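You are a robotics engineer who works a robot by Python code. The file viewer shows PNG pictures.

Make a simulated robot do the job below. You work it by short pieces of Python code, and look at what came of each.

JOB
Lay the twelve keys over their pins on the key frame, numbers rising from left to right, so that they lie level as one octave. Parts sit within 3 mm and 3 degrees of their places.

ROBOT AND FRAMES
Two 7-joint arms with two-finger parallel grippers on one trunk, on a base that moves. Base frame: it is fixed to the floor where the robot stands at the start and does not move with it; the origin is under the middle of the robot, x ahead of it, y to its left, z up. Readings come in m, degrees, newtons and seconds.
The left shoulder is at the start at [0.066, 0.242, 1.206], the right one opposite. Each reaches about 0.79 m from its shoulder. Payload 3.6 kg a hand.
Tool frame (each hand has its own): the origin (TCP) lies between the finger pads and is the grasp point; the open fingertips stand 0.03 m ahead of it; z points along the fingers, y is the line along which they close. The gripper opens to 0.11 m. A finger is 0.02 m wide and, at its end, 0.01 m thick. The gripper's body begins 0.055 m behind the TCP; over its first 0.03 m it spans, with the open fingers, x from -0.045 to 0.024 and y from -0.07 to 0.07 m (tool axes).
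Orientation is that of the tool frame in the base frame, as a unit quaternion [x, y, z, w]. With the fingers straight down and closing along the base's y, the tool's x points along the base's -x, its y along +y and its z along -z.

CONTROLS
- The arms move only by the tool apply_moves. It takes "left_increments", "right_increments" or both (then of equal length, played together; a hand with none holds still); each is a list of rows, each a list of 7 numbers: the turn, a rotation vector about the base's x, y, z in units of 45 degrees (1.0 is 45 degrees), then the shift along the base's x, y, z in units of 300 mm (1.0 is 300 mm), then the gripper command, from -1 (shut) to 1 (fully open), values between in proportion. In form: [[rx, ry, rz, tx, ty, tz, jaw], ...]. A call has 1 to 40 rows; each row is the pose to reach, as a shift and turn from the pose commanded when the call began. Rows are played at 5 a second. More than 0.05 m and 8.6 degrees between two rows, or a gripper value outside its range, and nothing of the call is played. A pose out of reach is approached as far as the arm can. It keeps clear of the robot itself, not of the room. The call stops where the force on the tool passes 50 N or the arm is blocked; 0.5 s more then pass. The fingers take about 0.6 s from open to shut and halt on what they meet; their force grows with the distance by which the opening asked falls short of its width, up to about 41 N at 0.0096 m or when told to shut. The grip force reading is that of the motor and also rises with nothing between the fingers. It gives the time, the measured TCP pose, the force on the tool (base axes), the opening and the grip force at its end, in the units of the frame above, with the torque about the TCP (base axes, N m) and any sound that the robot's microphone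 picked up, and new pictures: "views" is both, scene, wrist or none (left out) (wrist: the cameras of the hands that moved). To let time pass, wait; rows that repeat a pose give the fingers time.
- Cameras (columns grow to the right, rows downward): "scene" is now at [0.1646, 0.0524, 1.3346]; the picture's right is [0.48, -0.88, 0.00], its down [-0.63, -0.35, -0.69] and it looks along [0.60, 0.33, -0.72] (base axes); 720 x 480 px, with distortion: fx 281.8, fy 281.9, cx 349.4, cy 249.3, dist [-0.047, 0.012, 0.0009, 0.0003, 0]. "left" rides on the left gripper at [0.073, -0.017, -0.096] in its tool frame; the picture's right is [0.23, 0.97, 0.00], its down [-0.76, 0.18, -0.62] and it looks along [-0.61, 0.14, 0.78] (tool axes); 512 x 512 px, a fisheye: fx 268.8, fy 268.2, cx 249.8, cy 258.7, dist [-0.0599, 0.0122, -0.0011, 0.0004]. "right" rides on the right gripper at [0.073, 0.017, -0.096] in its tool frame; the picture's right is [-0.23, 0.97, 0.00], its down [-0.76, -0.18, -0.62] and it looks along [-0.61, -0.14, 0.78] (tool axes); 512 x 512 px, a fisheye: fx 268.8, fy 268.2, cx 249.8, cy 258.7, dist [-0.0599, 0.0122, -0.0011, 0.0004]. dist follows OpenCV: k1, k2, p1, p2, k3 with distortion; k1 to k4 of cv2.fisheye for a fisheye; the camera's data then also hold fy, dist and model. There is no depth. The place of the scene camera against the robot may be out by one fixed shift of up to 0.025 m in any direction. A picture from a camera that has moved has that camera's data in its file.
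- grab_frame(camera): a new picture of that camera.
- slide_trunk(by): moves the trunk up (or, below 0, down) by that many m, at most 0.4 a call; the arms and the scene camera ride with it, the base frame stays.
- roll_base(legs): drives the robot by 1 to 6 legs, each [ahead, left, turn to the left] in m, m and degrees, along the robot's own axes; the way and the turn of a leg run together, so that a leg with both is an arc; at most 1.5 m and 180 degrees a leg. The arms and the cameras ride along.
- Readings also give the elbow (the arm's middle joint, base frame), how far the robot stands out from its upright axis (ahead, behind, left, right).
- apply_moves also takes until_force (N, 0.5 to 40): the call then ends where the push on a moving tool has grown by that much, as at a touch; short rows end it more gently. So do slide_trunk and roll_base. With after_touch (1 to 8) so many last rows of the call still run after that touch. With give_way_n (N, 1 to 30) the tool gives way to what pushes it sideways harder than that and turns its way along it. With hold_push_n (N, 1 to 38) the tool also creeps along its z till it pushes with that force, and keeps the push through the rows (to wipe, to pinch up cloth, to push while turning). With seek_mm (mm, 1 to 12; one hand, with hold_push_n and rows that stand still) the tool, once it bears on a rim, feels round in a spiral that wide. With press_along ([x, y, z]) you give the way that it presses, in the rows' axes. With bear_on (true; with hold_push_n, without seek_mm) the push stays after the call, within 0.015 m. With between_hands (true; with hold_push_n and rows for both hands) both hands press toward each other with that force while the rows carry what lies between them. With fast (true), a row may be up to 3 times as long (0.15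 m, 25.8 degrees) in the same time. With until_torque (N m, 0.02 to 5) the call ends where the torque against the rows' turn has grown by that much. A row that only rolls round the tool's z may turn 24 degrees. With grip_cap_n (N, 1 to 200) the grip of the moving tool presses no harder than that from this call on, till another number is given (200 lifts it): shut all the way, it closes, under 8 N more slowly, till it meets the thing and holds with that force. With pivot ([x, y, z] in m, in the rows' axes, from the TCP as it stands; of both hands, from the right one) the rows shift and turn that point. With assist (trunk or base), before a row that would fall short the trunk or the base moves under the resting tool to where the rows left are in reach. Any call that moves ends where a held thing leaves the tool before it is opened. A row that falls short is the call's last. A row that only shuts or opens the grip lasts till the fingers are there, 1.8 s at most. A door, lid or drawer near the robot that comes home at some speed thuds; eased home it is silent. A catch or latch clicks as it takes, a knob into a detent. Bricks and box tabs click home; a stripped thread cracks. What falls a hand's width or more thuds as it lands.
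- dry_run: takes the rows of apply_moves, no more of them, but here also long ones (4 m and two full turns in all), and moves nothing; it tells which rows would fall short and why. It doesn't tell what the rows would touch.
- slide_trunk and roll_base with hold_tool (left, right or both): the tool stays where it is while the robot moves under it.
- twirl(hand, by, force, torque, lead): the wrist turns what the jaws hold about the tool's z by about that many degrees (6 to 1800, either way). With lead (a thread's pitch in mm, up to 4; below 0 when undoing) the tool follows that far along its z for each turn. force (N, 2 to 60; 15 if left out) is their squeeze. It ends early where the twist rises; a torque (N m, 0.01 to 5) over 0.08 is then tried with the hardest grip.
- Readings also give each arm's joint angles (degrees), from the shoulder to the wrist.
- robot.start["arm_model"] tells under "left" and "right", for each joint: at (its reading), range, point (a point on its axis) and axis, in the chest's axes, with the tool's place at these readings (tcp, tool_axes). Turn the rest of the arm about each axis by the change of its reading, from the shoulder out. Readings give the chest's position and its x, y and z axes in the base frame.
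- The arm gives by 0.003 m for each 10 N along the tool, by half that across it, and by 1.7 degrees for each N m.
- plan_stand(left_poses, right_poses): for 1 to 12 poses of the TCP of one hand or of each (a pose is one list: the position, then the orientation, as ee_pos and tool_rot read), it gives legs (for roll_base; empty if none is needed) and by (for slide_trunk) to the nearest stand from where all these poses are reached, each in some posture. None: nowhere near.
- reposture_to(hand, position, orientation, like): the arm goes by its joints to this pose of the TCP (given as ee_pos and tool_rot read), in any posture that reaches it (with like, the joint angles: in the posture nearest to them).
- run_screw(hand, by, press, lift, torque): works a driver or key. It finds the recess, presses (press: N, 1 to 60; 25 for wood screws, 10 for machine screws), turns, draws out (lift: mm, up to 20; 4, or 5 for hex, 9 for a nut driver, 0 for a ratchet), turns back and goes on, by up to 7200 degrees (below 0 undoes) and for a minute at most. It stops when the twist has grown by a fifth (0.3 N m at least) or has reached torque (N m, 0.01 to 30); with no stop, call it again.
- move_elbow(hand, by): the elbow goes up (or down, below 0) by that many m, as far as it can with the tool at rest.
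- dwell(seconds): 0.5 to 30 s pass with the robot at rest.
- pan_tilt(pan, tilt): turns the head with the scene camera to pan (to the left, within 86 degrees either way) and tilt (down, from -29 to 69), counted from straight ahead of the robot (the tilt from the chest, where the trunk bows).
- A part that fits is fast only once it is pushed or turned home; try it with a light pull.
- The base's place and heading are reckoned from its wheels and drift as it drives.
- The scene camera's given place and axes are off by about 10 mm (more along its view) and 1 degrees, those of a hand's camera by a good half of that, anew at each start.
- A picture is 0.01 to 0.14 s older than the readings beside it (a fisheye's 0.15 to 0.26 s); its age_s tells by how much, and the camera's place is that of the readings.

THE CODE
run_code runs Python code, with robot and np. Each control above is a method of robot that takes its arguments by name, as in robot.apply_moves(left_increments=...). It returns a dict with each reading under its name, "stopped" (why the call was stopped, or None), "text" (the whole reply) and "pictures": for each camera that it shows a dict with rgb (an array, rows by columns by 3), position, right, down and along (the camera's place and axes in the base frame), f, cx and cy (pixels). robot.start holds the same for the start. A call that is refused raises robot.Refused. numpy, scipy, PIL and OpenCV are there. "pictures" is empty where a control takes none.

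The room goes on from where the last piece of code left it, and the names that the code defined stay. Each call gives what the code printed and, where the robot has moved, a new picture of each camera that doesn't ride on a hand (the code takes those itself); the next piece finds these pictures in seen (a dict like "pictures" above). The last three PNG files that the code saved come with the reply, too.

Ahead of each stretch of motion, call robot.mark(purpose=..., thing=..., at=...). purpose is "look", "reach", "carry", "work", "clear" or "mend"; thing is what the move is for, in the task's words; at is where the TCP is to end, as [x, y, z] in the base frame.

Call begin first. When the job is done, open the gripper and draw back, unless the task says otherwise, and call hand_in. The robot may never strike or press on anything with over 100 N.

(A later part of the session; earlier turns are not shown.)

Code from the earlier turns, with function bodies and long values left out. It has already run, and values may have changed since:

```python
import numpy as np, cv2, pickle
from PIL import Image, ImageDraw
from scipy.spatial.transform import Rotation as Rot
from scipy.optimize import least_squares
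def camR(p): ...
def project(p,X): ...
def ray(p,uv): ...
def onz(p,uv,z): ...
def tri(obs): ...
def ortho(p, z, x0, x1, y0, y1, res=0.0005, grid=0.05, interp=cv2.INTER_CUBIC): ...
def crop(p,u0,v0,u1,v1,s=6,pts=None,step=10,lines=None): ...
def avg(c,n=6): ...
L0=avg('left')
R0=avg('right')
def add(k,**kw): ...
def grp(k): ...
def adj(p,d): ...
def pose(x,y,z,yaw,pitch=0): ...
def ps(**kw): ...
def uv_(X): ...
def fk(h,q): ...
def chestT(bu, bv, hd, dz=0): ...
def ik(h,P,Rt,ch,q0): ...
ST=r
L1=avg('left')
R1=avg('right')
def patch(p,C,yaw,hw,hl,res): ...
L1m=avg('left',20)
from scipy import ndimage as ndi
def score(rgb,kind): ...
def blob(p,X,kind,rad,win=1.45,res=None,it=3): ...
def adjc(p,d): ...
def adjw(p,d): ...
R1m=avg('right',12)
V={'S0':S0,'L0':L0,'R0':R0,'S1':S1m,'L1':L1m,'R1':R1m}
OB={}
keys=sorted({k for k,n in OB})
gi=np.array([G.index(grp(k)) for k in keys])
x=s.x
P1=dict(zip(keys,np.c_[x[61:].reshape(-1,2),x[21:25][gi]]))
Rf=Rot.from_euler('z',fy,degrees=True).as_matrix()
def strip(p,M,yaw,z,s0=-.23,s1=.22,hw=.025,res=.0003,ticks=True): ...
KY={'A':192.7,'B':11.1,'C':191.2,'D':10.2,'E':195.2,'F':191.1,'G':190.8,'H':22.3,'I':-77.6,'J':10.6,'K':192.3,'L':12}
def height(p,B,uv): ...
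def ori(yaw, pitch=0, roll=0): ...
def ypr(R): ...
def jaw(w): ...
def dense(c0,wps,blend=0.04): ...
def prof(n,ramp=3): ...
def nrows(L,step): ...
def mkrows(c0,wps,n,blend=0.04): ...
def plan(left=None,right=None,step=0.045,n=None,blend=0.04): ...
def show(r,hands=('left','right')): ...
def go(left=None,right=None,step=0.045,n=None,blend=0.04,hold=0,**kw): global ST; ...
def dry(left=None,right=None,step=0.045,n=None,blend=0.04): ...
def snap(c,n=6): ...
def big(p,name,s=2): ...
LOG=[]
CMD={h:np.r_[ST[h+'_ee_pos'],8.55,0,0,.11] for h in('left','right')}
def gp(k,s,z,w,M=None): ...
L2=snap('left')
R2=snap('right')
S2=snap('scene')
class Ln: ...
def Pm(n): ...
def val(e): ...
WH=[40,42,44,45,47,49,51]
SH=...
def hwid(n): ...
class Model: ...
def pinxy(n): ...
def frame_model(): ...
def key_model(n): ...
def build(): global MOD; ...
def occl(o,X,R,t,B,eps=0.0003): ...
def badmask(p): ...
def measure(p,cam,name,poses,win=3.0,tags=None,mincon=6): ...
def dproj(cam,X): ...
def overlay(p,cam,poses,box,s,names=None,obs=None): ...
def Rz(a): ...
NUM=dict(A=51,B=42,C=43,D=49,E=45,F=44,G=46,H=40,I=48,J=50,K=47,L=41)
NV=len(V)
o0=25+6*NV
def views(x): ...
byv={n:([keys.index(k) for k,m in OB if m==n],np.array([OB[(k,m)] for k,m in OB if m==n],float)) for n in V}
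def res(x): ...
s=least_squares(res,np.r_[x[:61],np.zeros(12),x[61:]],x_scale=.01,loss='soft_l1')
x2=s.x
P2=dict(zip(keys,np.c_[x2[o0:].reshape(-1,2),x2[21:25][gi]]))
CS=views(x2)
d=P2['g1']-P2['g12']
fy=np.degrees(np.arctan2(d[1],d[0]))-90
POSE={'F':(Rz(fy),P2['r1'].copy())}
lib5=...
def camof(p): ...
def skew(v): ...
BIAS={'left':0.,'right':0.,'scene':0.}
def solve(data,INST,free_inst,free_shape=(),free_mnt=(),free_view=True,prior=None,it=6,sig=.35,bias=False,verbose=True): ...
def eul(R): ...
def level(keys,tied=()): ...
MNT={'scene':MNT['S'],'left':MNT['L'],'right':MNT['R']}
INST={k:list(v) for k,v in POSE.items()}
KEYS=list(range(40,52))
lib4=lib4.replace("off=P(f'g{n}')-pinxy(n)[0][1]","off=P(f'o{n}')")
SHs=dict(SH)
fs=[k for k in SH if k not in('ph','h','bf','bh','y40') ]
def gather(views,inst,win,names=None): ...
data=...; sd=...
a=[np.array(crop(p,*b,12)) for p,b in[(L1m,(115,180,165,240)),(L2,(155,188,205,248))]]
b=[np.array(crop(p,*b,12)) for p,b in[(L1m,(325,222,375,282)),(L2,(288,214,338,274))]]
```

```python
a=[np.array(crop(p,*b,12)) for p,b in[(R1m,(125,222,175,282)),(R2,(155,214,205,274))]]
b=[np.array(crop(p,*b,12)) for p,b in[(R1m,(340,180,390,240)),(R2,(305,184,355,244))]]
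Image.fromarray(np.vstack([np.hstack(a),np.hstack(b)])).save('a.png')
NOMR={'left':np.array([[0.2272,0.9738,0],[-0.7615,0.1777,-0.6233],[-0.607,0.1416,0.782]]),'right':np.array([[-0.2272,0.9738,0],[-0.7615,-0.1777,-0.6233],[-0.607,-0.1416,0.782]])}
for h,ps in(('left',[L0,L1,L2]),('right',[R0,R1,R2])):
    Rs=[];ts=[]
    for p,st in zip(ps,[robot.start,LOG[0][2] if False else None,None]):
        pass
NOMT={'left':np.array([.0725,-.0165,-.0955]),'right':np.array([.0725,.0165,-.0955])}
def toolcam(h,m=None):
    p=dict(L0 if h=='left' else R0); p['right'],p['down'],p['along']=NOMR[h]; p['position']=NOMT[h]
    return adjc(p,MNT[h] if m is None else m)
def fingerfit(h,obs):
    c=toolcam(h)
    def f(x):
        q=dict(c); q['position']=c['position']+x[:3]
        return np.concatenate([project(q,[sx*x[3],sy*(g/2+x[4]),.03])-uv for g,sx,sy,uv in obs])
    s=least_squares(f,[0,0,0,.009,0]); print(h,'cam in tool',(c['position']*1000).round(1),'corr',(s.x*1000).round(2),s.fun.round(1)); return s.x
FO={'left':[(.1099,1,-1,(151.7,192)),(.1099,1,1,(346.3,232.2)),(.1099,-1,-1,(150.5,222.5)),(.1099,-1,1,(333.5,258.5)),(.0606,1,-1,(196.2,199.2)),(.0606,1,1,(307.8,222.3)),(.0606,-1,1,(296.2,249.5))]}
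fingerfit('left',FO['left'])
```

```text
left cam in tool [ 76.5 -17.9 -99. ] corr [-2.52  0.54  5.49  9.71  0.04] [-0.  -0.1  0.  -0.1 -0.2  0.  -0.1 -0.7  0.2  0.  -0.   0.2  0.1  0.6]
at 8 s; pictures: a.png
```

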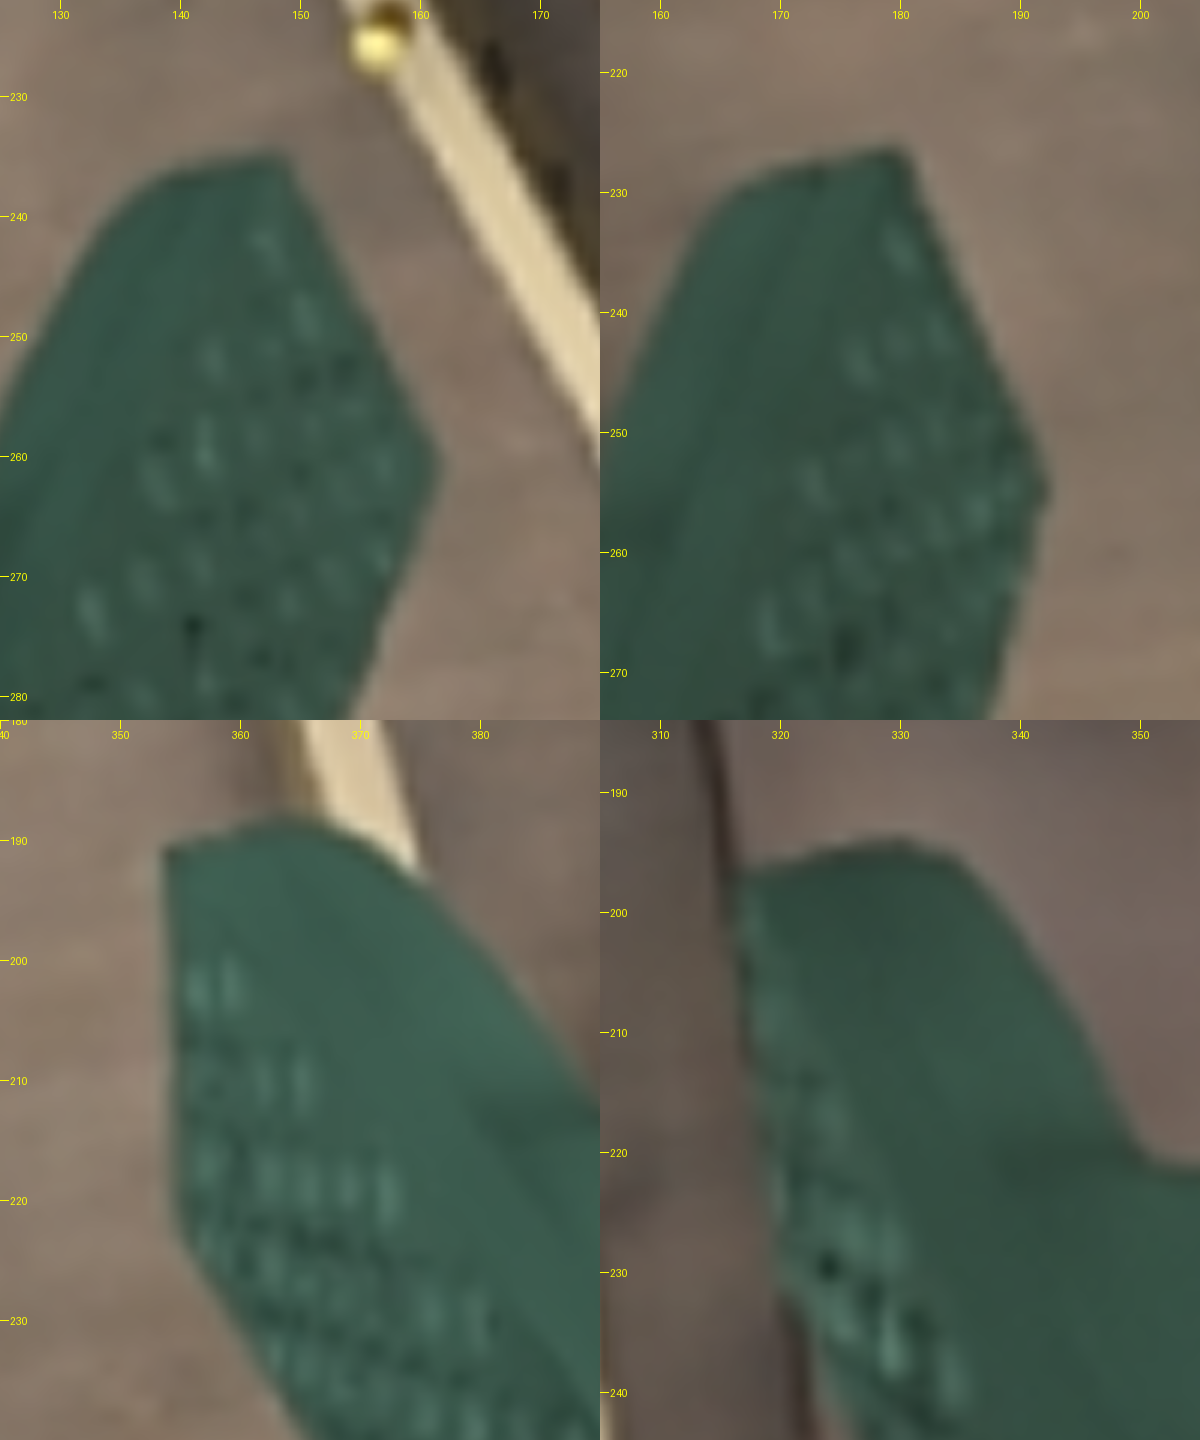

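```python
FO['right']=[(.1099,1,-1,(148.7,234.3)),(.1099,-1,-1,(162.2,260.8)),(.1099,1,1,(353.3,190.6)),(.1099,-1,1,(354.6,222.3)),(.0699,1,-1,(180.7,225.9)),(.0699,-1,-1,(192.8,254.3)),(.0699,1,1,(316.2,196.6))]
fingerfit('right',FO['right']); fingerfit('left',FO['left'])
print(MNT)
```

```text
right cam in tool [ 69.6  18.  -93. ] corr [ 0.02 -2.    4.17  9.64  0.69] [-0.1 -0.4  0.  -0.3  0.1  0.3  0.1  0.5 -0.2 -0.2  0.1 -0.3 -0.   0.4]
left cam in tool [ 76.5 -17.9 -99. ] corr [-2.52  0.54  5.49  9.71  0.04] [-0.  -0.1  0.  -0.1 -0.2  0.  -0.1 -0.7  0.2  0.  -0.   0.2  0.1  0.6]
{'scene': array([-0.00449518, -0.01335902, -0.00455526, -0.00396486, -0.00720396,
        0.01599999]), 'left': array([-0.00187794,  0.00264979, -0.00320173, -0.00042653, -0.00108653,
       -0.00536903]), 'right': array([ 0.01165847, -0.00194277,  0.00548983,  0.00213051,  0.0003878 ,
        0.00348645])}
at 8 s; pictures: none, as the robot has not moved
```

```python
for n,y in zip(range(40,52),[0,-14.1,-28.2,-42.3,-56.4]+[-70.5+11.75-4.7-23.5*4/7*(i+.5) for i in range(7)]): SH[f'y{n}']=y
for i,n in enumerate(WH): SH[f'g{n}']=-4.7-23.5*i; SH[f'o{n}']=SH[f'g{n}']-SH[f'y{n}']
print([round(SH[f'y{n}'],2) for n in range(40,52)])
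def fingerprior(pr):
    for h in FO:
        def f(m):
            c=toolcam(h,m); return np.concatenate([project(c,[sx*.0097,sy*(g/2+.0001),.03])-uv for g,sx,sy,uv in FO[h]])
        r=f(MNT[h]); J=np.array([(f(MNT[h]+e*1e-6)-r)/1e-6 for e in np.eye(6)]).T
        for a,b in zip(r,J): pr(a,{(('M',h),j):b[j] for j in range(6)},.6)
def prior_all(pr,I):
    level(list(INST),KEYS)(pr,I); fingerprior(pr)
fs=[k for k in SH if k not in('ph','h','bf','bh','k0','kyl','kyr') and not (k[0] in'ygo' and k[1:].isdigit())]
for win in(1.5,):
    data=gather(V.values(),INST,win)
    sd=solve(data,INST,list(INST),fs,['left','right','scene'],prior=prior_all,bias=True)
for c in MNT: print(c,np.degrees(MNT[c][:3]).round(2),(MNT[c][3:]*1000).round(1),(sd[('M',c)]*([57.3]*3+[1000]*3)).round(2),BIAS[c])
for n,p in V.items(): print(n,(p['dv']*([57.3]*3+[1000]*3)).round(2))
print({k:round(float(v),2) for k,v in SH.items() if k in fs})
for k in INST: print(k,INST[k][1].round(4),eul(INST[k][0]).round(2))
fingerfit('right',FO['right']); fingerfit('left',FO['left'])
def toolof(p):
    """true tool pose from the fitted camera"""
    c=camof(p); k=toolcam(p['cam']); R=camR(c).T@camR(k); return R,c['position']-R@k['position']
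for p in(L2,R2):
    R,t=toolof(p); print(t.round(4),ypr(Rot.from_matrix(R)).round(2),p['st'][p['cam']+'_ee_pos'],p['cmd'])
```

```text
[0, -14.1, -28.2, -42.3, -56.4, -70.16, -83.59, -97.02, -110.45, -123.88, -137.31, -150.74]
edges 23101 median |r| 0.098 >0.7px 0.009
scene [-0.25 -0.7  -0.18] [-3.4 -4.8 20.8] [0.05 0.07 0.08 0.7  0.6  0.64] 0.17119086086426571
left [-0.13  0.12 -0.12] [-0.5 -2.5  0.1] [0.05 0.07 0.07 0.21 0.18 0.37] 0.32619636798012547
right [ 0.67 -0.21  0.41] [ 0.5 -2.1  8.5] [0.05 0.07 0.07 0.2  0.18 0.34] 0.20626529669760185
S0 [ 0.01 -0.01  0.01 -0.36 -0.8  -0.85]
L0 [ 0.02 -0.04 -0.07 -2.65  0.89  0.85]
R0 [-0.    0.   -0.   -1.03  1.8   1.04]
S1 [-0.01  0.01  0.    0.06  0.07  0.22]
L1 [-0.03  0.1  -0.03  0.18 -1.13  0.03]
R1 [-0.    0.01  0.    0.45  1.65  0.06]
L2 [-0.05 -0.04 -0.02 -0.5  -1.48 -0.71]
R2 [ 0.08 -0.01  0.05 -0.02  0.77 -0.26]
S2 [-0.    0.01 -0.    0.05  0.02  0.14]
{'rr': 5.3, 'rt': 2.76, 'gr': 10.57, 'gt': 4.0, 'gz': -11.55, 'sr': 3.38, 'sz': -25.46, 'gxw': -177.28, 'gxb': -131.4, 'rxb': 21.81, 'b0': -13.72, 'b1': 35.22, 'f0': -193.02, 'f1': -116.18, 'yl': 15.93, 'yr': -166.5, 'k1': 200.93, 'k2': 225.96, 'kz': -2.48, 'kz2': -5.89, 'sx0': -79.82, 'sx1': 109.34, 'syl': 24.32, 'syr': -175.1, 'ht': 1.54, 'hb': 6.03, 'bl': 21.38, 'ml': 5.26, 'mw': 2.63, 'wf': -200.2, 'wh': -150.23, 'wt': -50.05, 'wb': 198.79, 'wl': 84.51, 'll': 8.05, 'hw': 11.23, 'bt': -71.89, 'bb': 177.01, 'bll': 62.72, 'w1': 5.93, 'w2': 5.92, 'w3': 5.77, 'w4': 5.83}
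F [0.6981 0.1314 0.8881] [11.69 -0.   -0.  ]
51 [0.5767 0.6541 0.8491] [-167.18    0.     -0.  ]
42 [0.6498 0.5226 0.8491] [10.63  0.    0.  ]
43 [0.6536 0.5709 0.8491] [-168.55    0.      0.  ]
49 [0.565  0.5857 0.8491] [11.45  0.   -0.  ]
45 [0.6231 0.4443 0.8491] [-164.83   -0.     -0.  ]
44 [0.6516 0.3823 0.8491] [-168.85   -0.      0.  ]
46 [0.6722 0.3387 0.8491] [-169.19   -0.      0.  ]
40 [0.6535 0.2519 0.8491] [22.42 -0.   -0.  ]
48 [0.4116 0.3248 0.8491] [-77.58  -0.    -0.  ]
50 [ 0.7578 -0.0768  0.8491] [10.55 -0.   -0.  ]
47 [ 0.9253 -0.0865  0.8491] [-167.53    0.     -0.  ]
41 [ 0.8076 -0.2976  0.8491] [12.79 -0.    0.  ]
right cam in tool [ 68.8  16.2 -87.6] corr [ 0.77  0.07 -1.34  9.63  0.72] [-0.  -0.2  0.1 -0.2  0.1  0.1  0.1  0.2 -0.3 -0.1  0.1 -0.2 -0.1  0.2]
left cam in tool [ 74.3 -17.4 -93.9] corr [-0.26  0.14  0.38  9.72  0.02] [-0.   0.   0.1 -0.2 -0.2  0.2 -0.1 -0.8  0.2  0.1 -0.1  0.1  0.1  0.6]
[0.7063 0.2729 1.0105] [22.25  0.08  0.19] [0.7065, 0.274, 1.0111] [ 0.707531    0.27270142  1.01       22.3         0.          0.
  0.06      ]
[ 0.731  -0.1179  1.0683] [10.46 -0.07  0.23] [0.7316, -0.1187, 1.0689] [ 0.73 -0.12  1.07 10.5   0.    0.    0.07]
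at 8 s; pictures: none, as the robot has not moved
```

```python
lib6=r'''
def wrap(a,near=0): return (a-near+180)%360-180+near
def locate(p,free=(),names=None,inst=None,wins=(4,2,1.5),sv=None,verbose=False):
    """fit the view; the keys in `free` may have moved on the bench"""
    inst=INST if inst is None else inst
    p.setdefault('dv',np.zeros(6)); p['sv']=sv or [.003]*3+[.002]*3
    for j,win in enumerate(wins):
        data=gather([p],inst,win,names); fr=list(free) if j else []
        z0={k:inst[k][1][2] for k in fr}
        def prior(pr,I):
            level(fr)(pr,I)
            for k in fr: pr(I[k][1][2]-z0[k],{(('I',k),5):1},1e-4)
        sd=solve(data,inst,fr,prior=prior,verbose=verbose or j==len(wins)-1)
    p['data']=data
    return sd
def tool6(p):
    R,t=toolof(p); e=ypr(Rot.from_matrix(R)); e[0]=wrap(e[0],p['cmd'][3]); return np.r_[t,e]
def gs(n): return .058 if n in WH else .036
DEPTH=.0085
def grasp6(n,up=0,near=0,s=None,depth=None):
    R,t=INST[n]; X=t+R@[gs(n) if s is None else s,0,SH['h']/1000-(DEPTH if depth is None else depth)+.03+up]
    return np.r_[X,wrap(eul(R)[0],near),0,0]
OFF={}
def seeoff(p):
    OFF[p['cam']]=p['cmd'][:6]-tool6(p); print(p['cam'],'cmd-true mm/deg',(OFF[p['cam']]*([1000]*3+[1]*3)).round(2)); 
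def cmdfor(h,true6,w): return list(np.r_[true6+OFF[h],w])
def fl(v): return [float(a) for a in v[:3]]
'''
open('/workdir/lib6.py','w').write(lib6); exec(lib6)
seeoff(L2);seeoff(R2)
tl=cmdfor('left',grasp6(40,.03),.03); tr=cmdfor('right',grasp6(41,.045),.03)
robot.mark(purpose='reach',thing='key 40 (left hand) and key 41 (right hand)',at=fl(tl))
go(left=[tl],right=[list(np.array(tr)+[0,0,.04,0,0,0,.01]),tr])
L3=snap('left');R3=snap('right')
for p,n in((L3,40),(R3,41)):
    locate(p,[n]); seeoff(p); print(n,INST[n][1].round(4),eul(INST[n][0]).round(2),(p['dv']*([57.3]*3+[1000]*3)).round(2))
overlay(L3,camof(L3),INST,(100,0,400,340),3.5).save('a.png')
overlay(R3,camof(R3),INST,(100,0,400,340),3.5).save('b.png')
```

```text
left cmd-true mm/deg [ 1.28 -0.19 -0.55  0.05 -0.08 -0.19]
right cmd-true mm/deg [-0.99 -2.06  1.71  0.04  0.07 -0.23]
t 10.5 stopped None chest [0.2988, -0.0117, 1.2068]
  left pos [0.7072, 0.274, 0.9203] ypr [22.37 -0.13 -0.09] cmd [0.7084, 0.2738, 0.9216, 22.4683, -0.0818, -0.1875, 0.03] F [0.7, 0.8, 0.4] T [-0.01, -0.02, 0.0] gap 0.0305 grip 0.1 q [67.4, 41.3, -65.3, 98.0, 109.2, -119.1, 104.8]
  right pos [0.8403, -0.2914, 0.9374] ypr [12.74  0.23 -0.03] cmd [0.8417, -0.2917, 0.9388, 12.8253, 0.0667, -0.2324, 0.03] F [0.2, -0.6, 0.2] T [0.02, 0.0, 0.02] gap 0.0299 grip 0.1 q [95.8, 51.9, -101.9, 81.3, 118.0, -91.5, 52.5]
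  > left joints allow a turn about the tool's z of: [290.0, -70.0]
  > right joints allow a turn about the tool's z of: [130.0, -230.0]
edges 1148 median |r| 0.138 >0.7px 0.009
left cmd-true mm/deg [ 2.65 -0.16 -0.33  0.23  0.29 -0.16]
40 [0.6536 0.2519 0.8492] [22.32  0.    0.  ] [ 0.06  0.03 -0.06 -1.43  0.22 -0.02]
edges 256 median |r| 0.079 >0.7px 0.0
right cmd-true mm/deg [ 2.1  -1.53  0.05  0.07 -0.27 -0.18]
41 [ 0.8076 -0.2976  0.8491] [12.79 -0.    0.  ] [ 0.06 -0.19  0.15 -0.12  0.4   1.45]
at 11 s; pictures: scene, a.png, b.png
```

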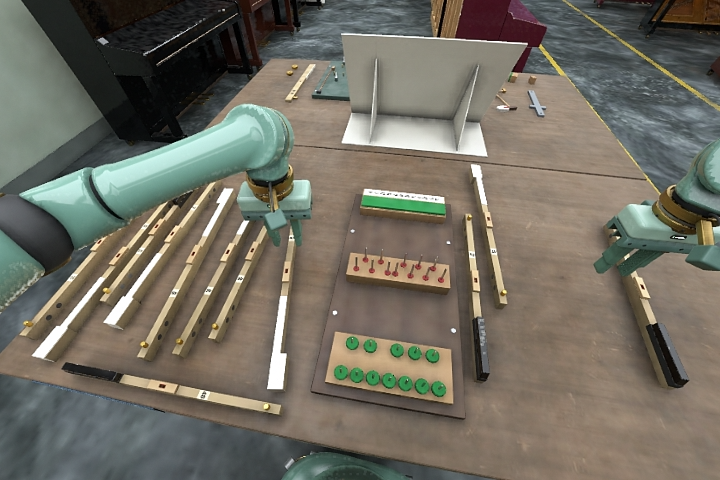

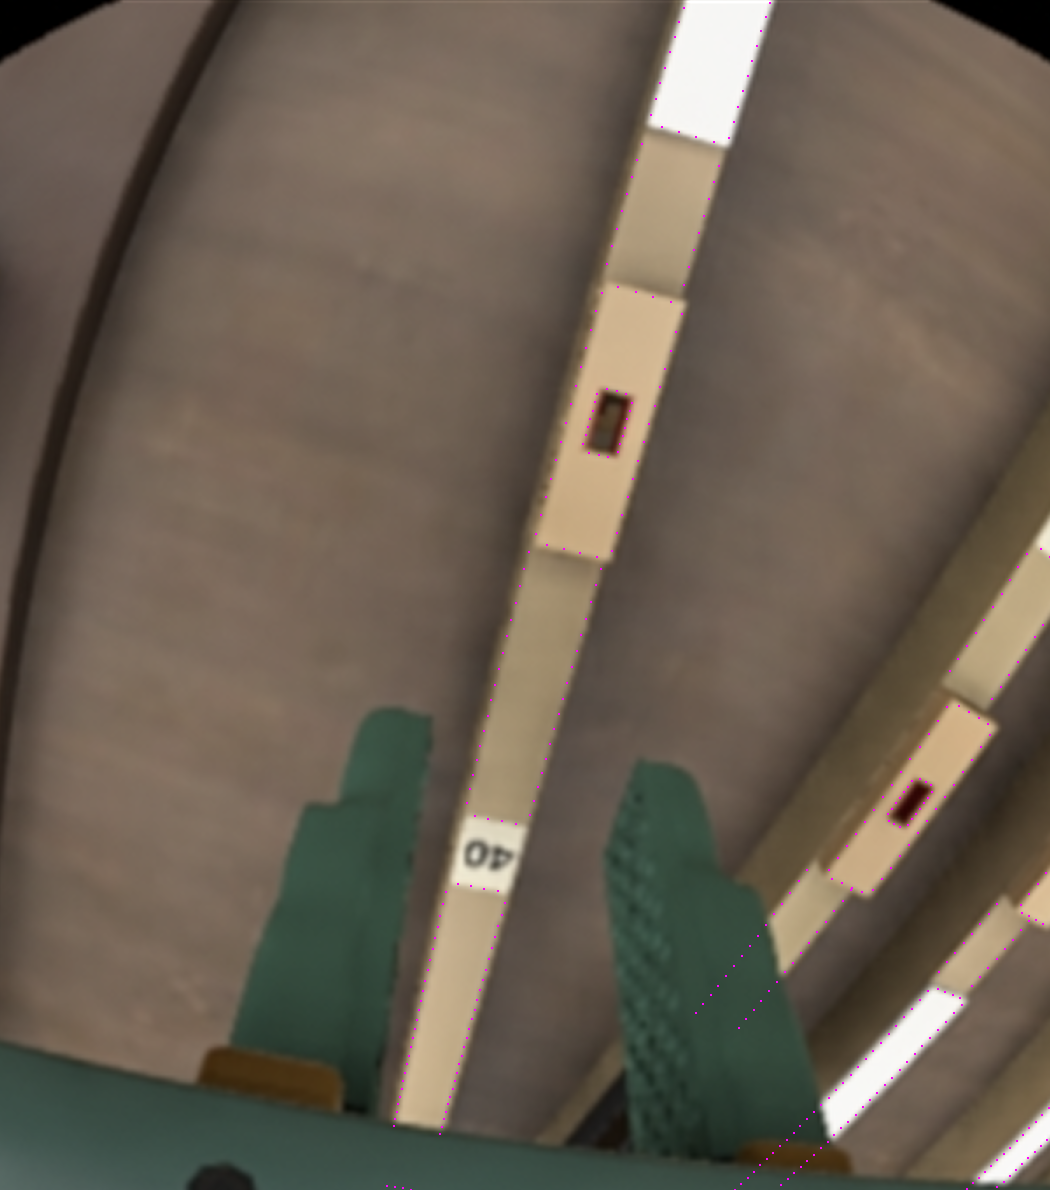

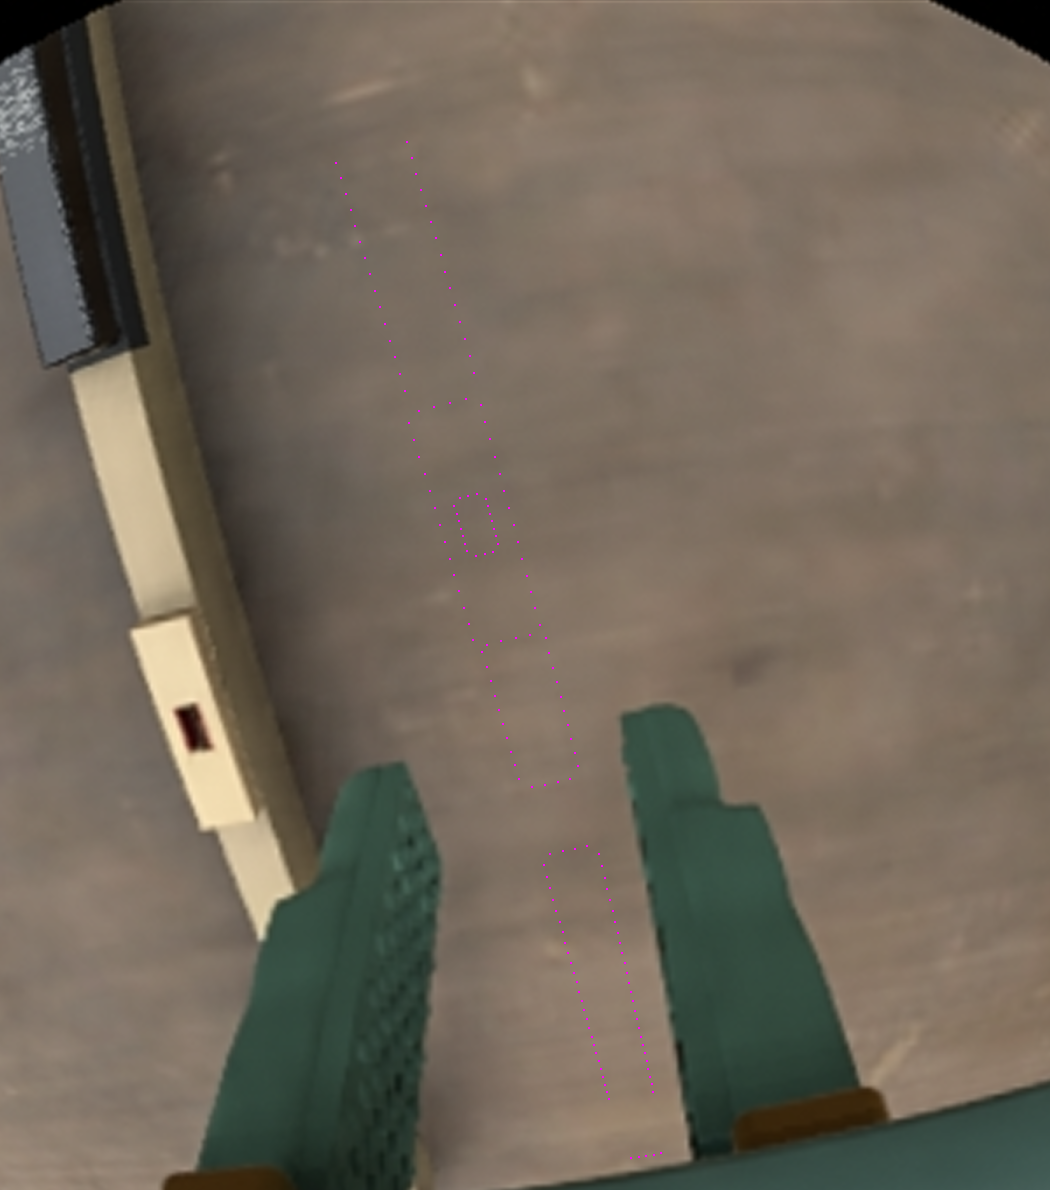

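```python
S3=snap('scene')
cam=camof(R3); m=onz(cam,(155.5,207.8),.8766); a=onz(cam,(128.5,103.5),.8706)
print(m,a); yw=np.degrees(np.arctan2(*(m-a)[1::-1])); print(yw)
INST[41]=[Rz(yw),np.r_[m[:2],.8491]]
locate(R3,[41],wins=(4,4,2,1.5)); seeoff(R3); print(INST[41][1].round(4),eul(INST[41][0]).round(2),(R3['dv']*([57.3]*3+[1000]*3)).round(2))
locate(S3)
for p,k,o in S3['data']: print(k,len(o['i']),np.median(np.abs(o['r'])).round(2),end='; ')
overlay(R3,camof(R3),INST,(0,0,512,340),3).save('a.png')
overlay(S3,camof(S3),INST,(0,140,720,440),2.2).save('b.png')
```

```text
[ 0.8427301  -0.35175114  0.8766    ] [ 0.77150635 -0.36167787  0.8706    ]
7.934422034686014
edges 357 median |r| 0.089 >0.7px 0.003
right cmd-true mm/deg [ 1.86 -2.18  1.45  0.08 -0.3  -0.38]
[ 0.8422 -0.3505  0.8492] [ 7.79  0.   -0.  ] [ 0.26 -0.18  0.13  0.14  0.78  0.07]
edges 3001 median |r| 0.088 >0.7px 0.009
F 684 0.1; 51 144 0.07; 42 266 0.09; 43 167 0.04; 49 257 0.1; 45 276 0.1; 44 211 0.08; 46 162 0.06; 40 215 0.12; 48 170 0.09; 50 166 0.08; 47 275 0.1; 41 8 1.14;
at 11 s; pictures: a.png, b.png
```

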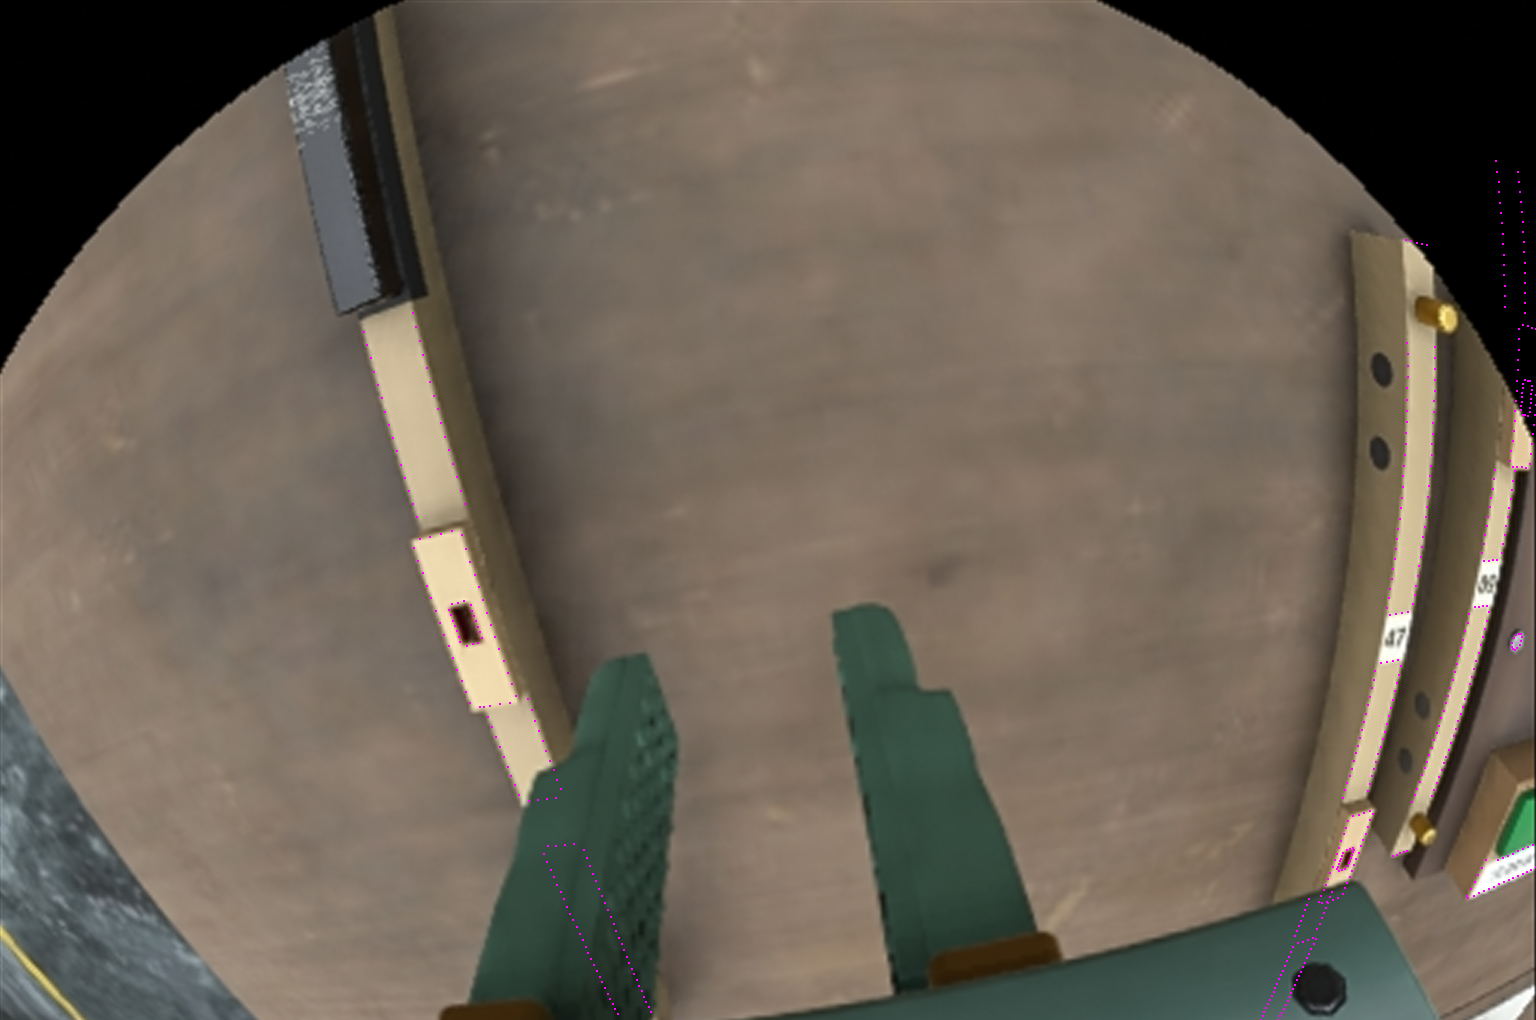

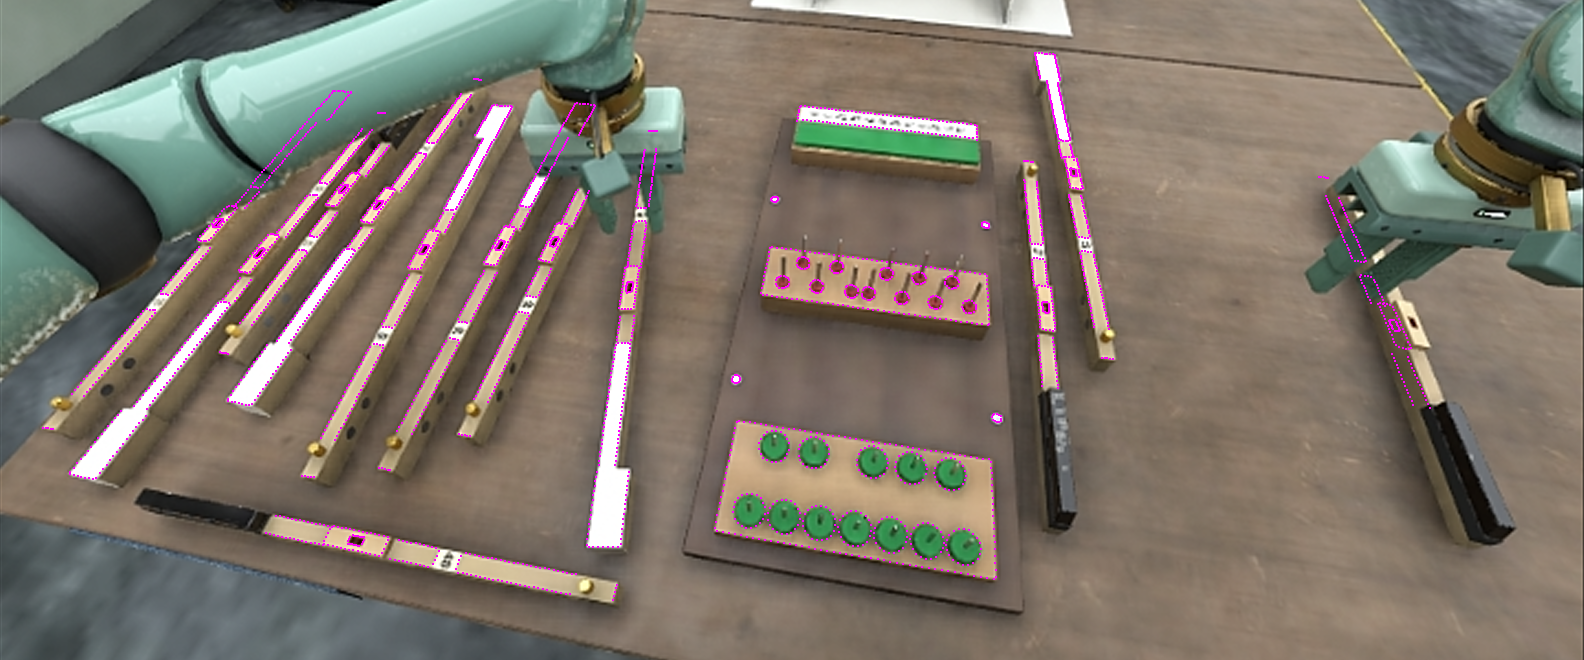

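```python
R3=snap('right');S3=snap('scene');L3=snap('left')
locate(R3,names=[47,50,'F']); locate(S3,names=[k for k in INST if k!=41]); locate(L3,[40]); seeoff(L3)
overlay(R3,camof(R3),INST,(0,0,340,340),3).save('a.png')
crop(S3,560,200,720,410,5).save('b.png')
```

```text
edges 256 median |r| 0.083 >0.7px 0.0
edges 2991 median |r| 0.088 >0.7px 0.007
edges 1147 median |r| 0.137 >0.7px 0.01
left cmd-true mm/deg [ 2.66 -0.16 -0.34  0.23  0.29 -0.16]
at 11 s; pictures: a.png, b.png
```

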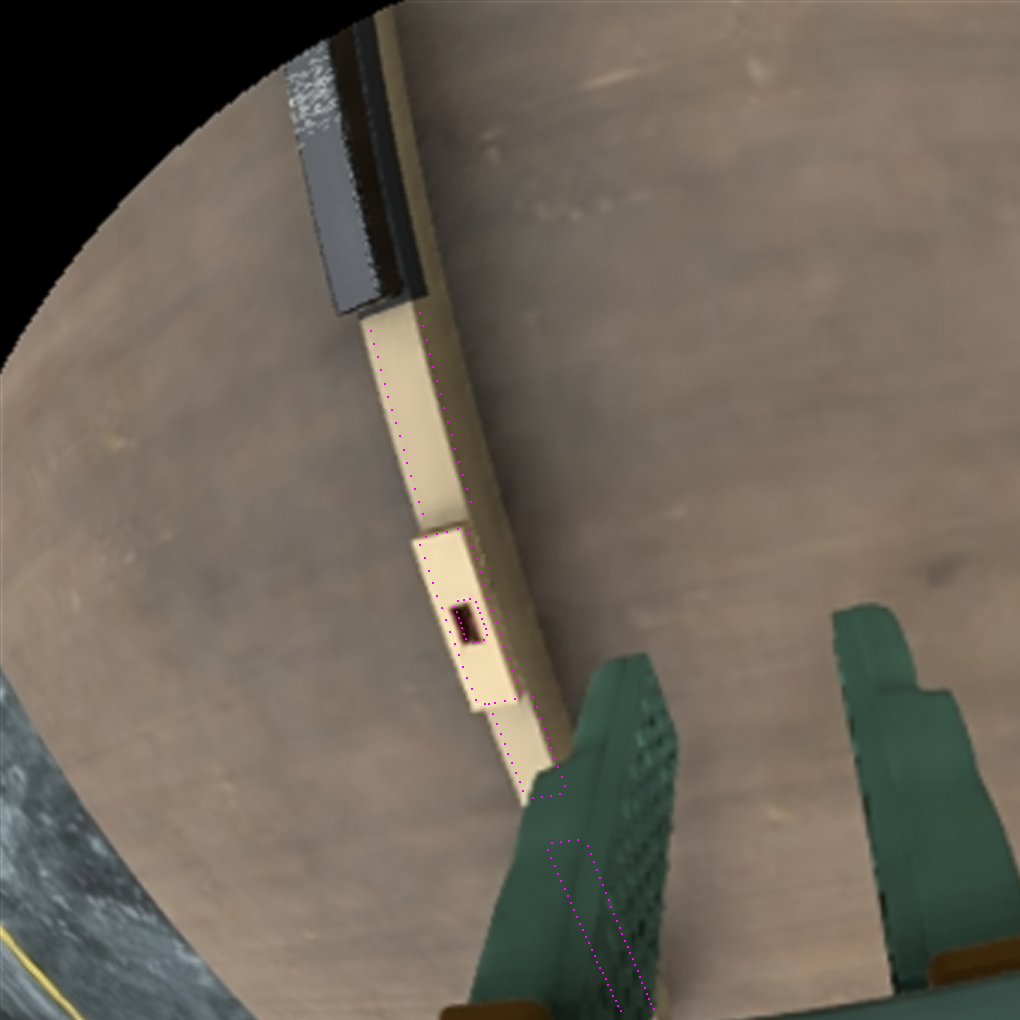

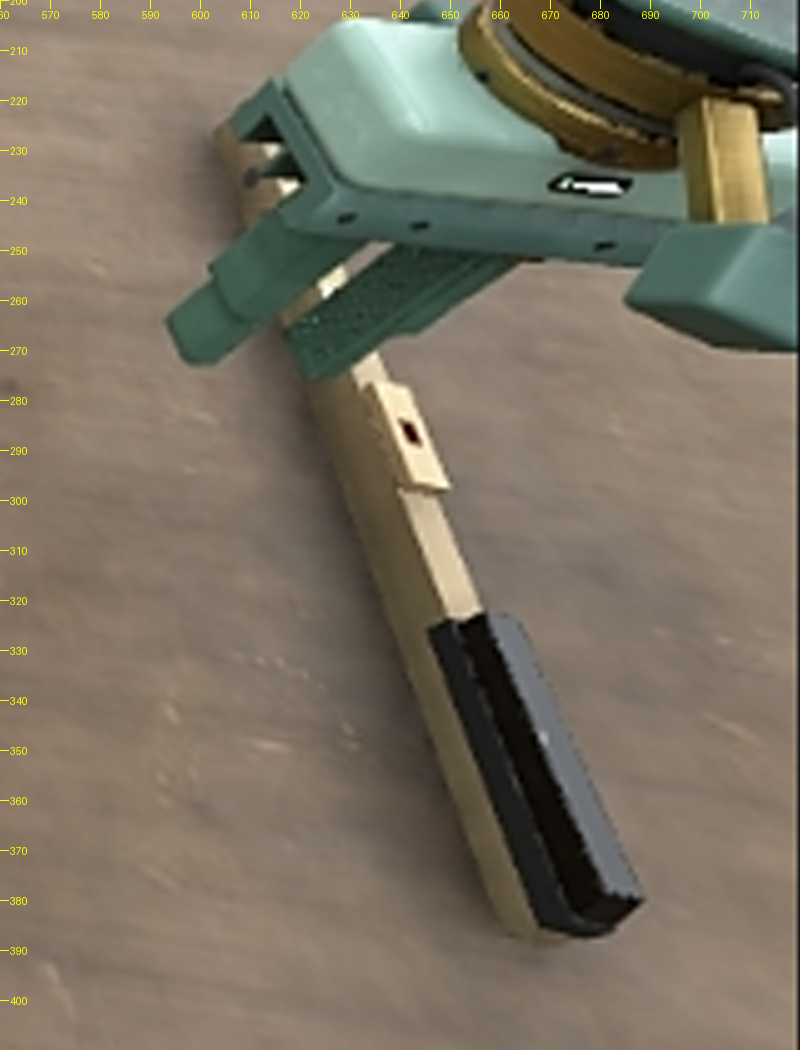

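```python
cS,cR=camof(S3),camof(R3)
print(onz(cS,(641.8,286.3),.8766),onz(cR,(155.5,207.8),.8766),tri([(cS,(641.8,286.3)),(cR,(155.5,207.8))]))
print(onz(cS,(653.5,323.3),.8706),onz(cR,(128.5,103.5),.8706),tri([(cS,(653.5,323.3)),(cR,(128.5,103.5))]))
print(S3['age_s'],R3['age_s'],(S3['dv']*([57.3]*3+[1000]*3)).round(2),(R3['dv']*([57.3]*3+[1000]*3)).round(2))
print(np.abs(seen['scene']['rgb'].astype(float)-S3['rgb'])[200:410,560:].max())
```

```text
[ 0.8515428  -0.36530501  0.8766    ] [ 0.84271832 -0.35170304  0.8766    ] (array([ 0.83007263, -0.34294487,  0.89982761]), [array([-0.7, -0.7]), array([-1.8, -1.6])])
[ 0.78158439 -0.37235843  0.8706    ] [ 0.77151333 -0.36162707  0.8706    ] (array([ 0.77033093, -0.35673052,  0.88510101]), [array([-1.6, -0.6]), array([-3. , -0.8])])
0.047 0.194 [-0.02  0.01 -0.01 -0.04  0.29  0.21] [ 0.06 -0.19  0.14 -0.11  0.43  1.42]
3.0
at 11 s; pictures: none, as the robot has not moved
```

```python
tl=cmdfor('left',grasp6(40),.022)
robot.mark(purpose='reach',thing='key 40',at=fl(tl))
go(left=[tl],step=.012)
L4=snap('left');locate(L4,[40]);seeoff(L4)
def keyintool(p,n,inst=None):
    R,t=toolof(p); Rk,tk=(inst or INST)[n]
    tip=Rk.T@(t+R@[0,0,.03]-tk); rel=ypr(Rot.from_matrix(Rk.T@R))
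    print('key',n,'tip in key frame mm',(tip*1000).round(2),'depth',round(SH['h']-tip[2]*1000,2),'tool rel ypr',rel.round(2))
keyintool(L4,40)
R4=snap('right');S4=snap('scene')
overlay(L4,camof(L4),INST,(100,0,400,340),3.5).save('a.png')
big(R4,'b.png')
```

```text
t 11.7 stopped None chest [0.2988, -0.0118, 1.2068]
  left pos [0.7068, 0.2748, 0.8928] ypr [ 2.237e+01 -2.000e-02 -1.100e-01] cmd [0.7099, 0.2738, 0.892, 22.5486, 0.2855, -0.1575, 0.022] F [-0.2, 0.1, 0.2] T [0.01, 0.0, -0.01] gap 0.0222 grip 0.1 q [63.8, 40.2, -64.9, 95.8, 103.5, -115.3, 101.1]
  > left joints allow a turn about the tool's z of: [280.0, -70.0]
edges 906 median |r| 0.131 >0.7px 0.024
left cmd-true mm/deg [ 2.75 -0.81 -2.51  0.27  0.36 -0.16]
key 40 tip in key frame mm [58.08  0.53 15.2 ] depth 6.3 tool rel ypr [-0.09 -0.07  0.  ]
at 12 s; pictures: scene, a.png, b.png
```

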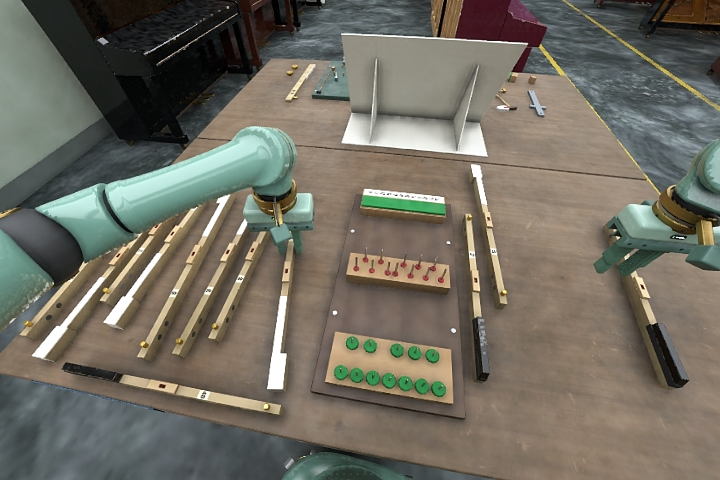

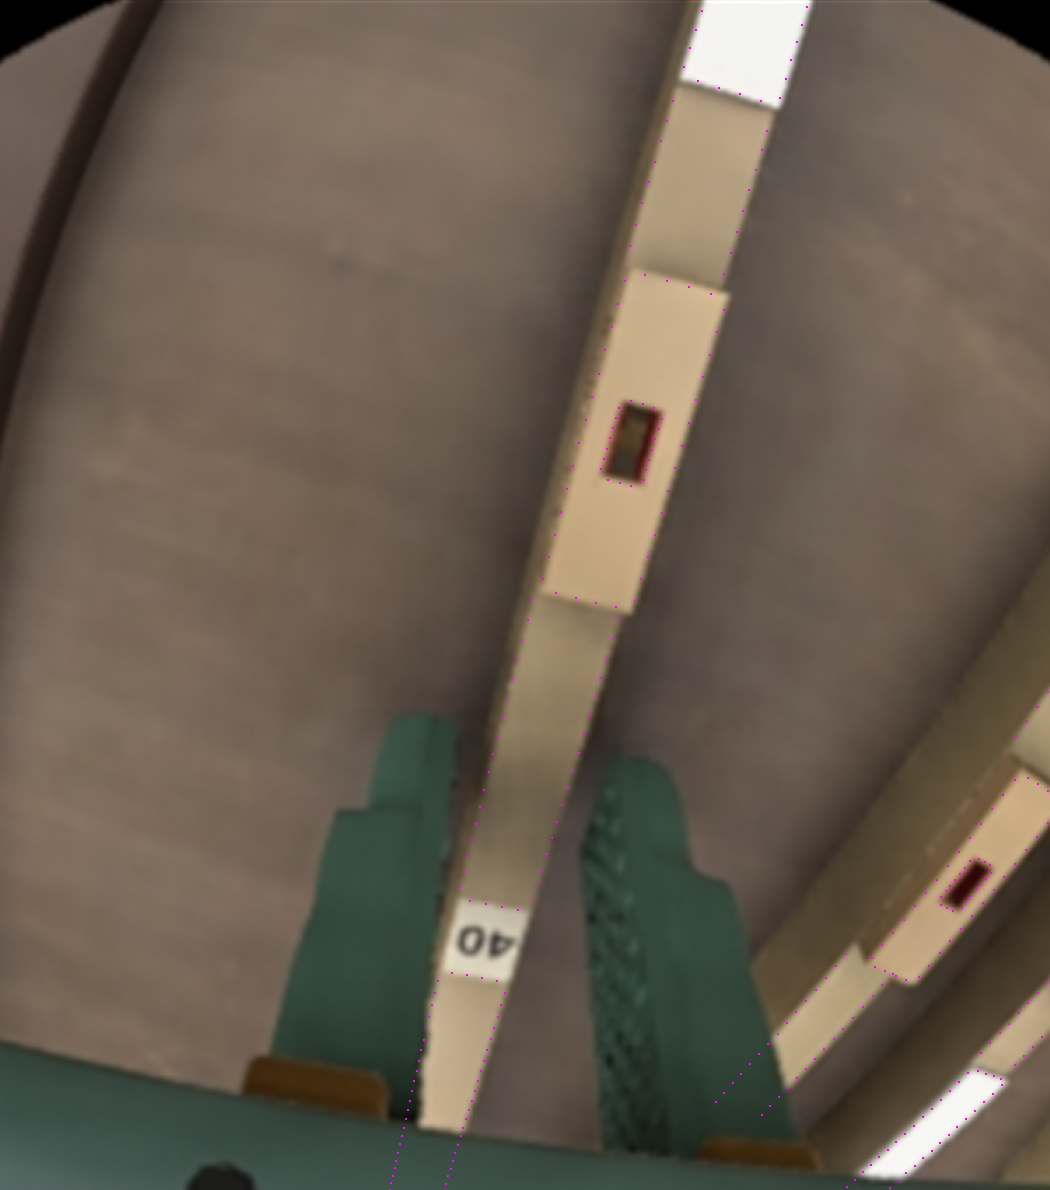

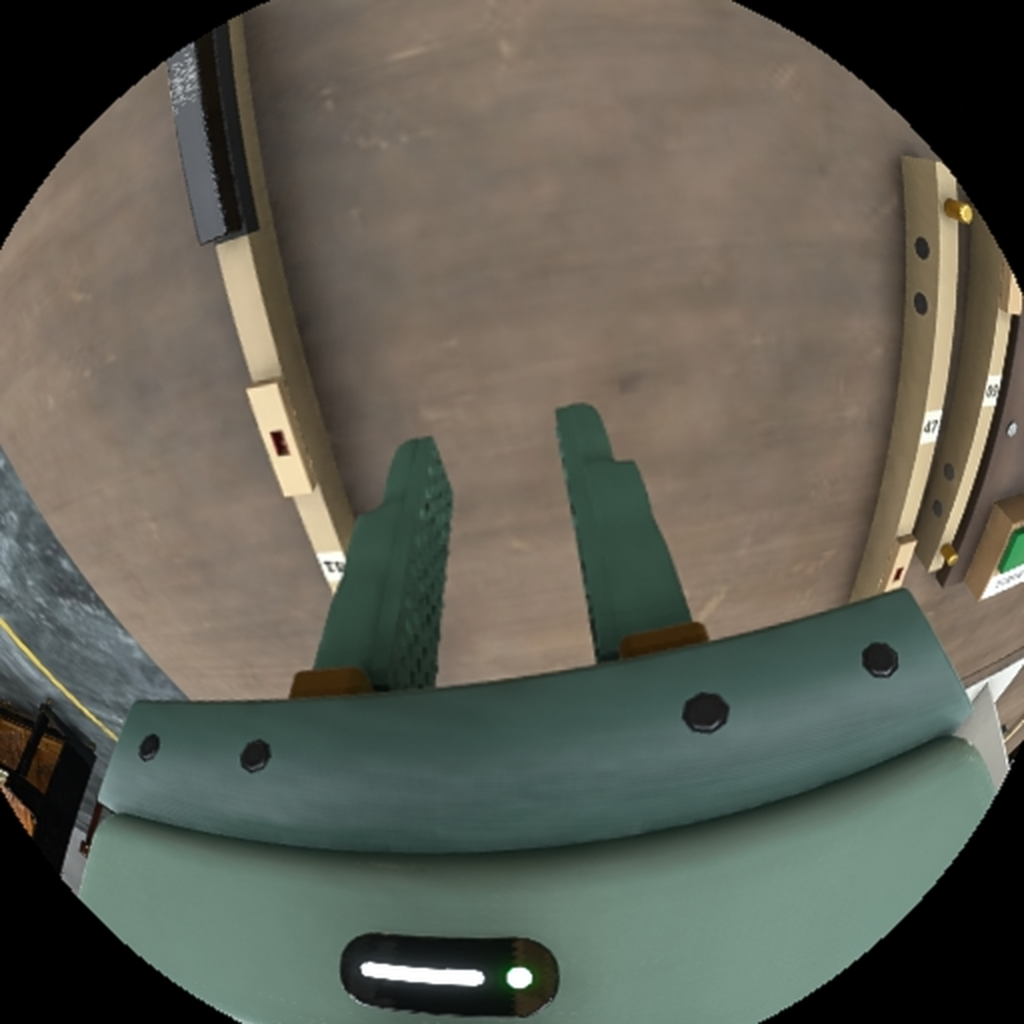

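```python
def rowsto(h,targets):
    c0=CMD[h]; R0_=ori(*c0[3:6])
    return [[float(v) for v in np.r_[(ori(*c[3:6])*R0_.inv()).as_rotvec()/np.radians(45),(np.array(c[:3])-c0[:3])/.3,jaw(c[6])]] for c in targets]
def play(h,targets,**kw):
    global ST
    r=robot.apply_moves(**{h+'_increments':rowsto(h,targets)},**kw); ST=r; CMD[h]=np.array(targets[-1],float)
    LOG.append(({h:targets},kw,{k:v for k,v in r.items() if k!='pictures'})); show(r,[h]); return r
t=grasp6(40)
play('left',[cmdfor('left',t,.018),cmdfor('left',t,.012),cmdfor('left',t,0)])
L5=snap('left');locate(L5,[40]);seeoff(L5);keyintool(L5,40)
overlay(L5,camof(L5),INST,(150,0,350,340),3.5).save('a.png')
R5=snap('right');S5=snap('scene')
print(np.abs(R5['rgb'].astype(float)-R4['rgb']).mean(),np.abs(S5['rgb'].astype(float)-S4['rgb'])[270:410,620:].max())
```

```text
t 12.6 stopped None chest [0.2986, -0.0118, 1.2068]
  left pos [0.7098, 0.2729, 0.8907] ypr [22.73  0.45 -0.09] cmd [0.71, 0.2732, 0.8898, 22.6415, 0.3583, -0.1613, 0.0] F [0.2, 0.1, 1.4] T [0.02, 0.02, 0.01] gap 0.0111 grip 40.9 q [63.6, 39.9, -65.1, 95.8, 102.7, -115.0, 101.6]
  > left joints allow a turn about the tool's z of: [280.0, -70.0]
edges 754 median |r| 0.124 >0.7px 0.032
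left cmd-true mm/deg [ 2.05  0.88 -1.21  0.04  0.02 -0.16]
key 40 tip in key frame mm [58.2  -0.77 11.64] depth 9.86 tool rel ypr [ 1.15  0.33 -0.01]
1.0950342814127605 49.0
at 13 s; pictures: scene, a.png
```

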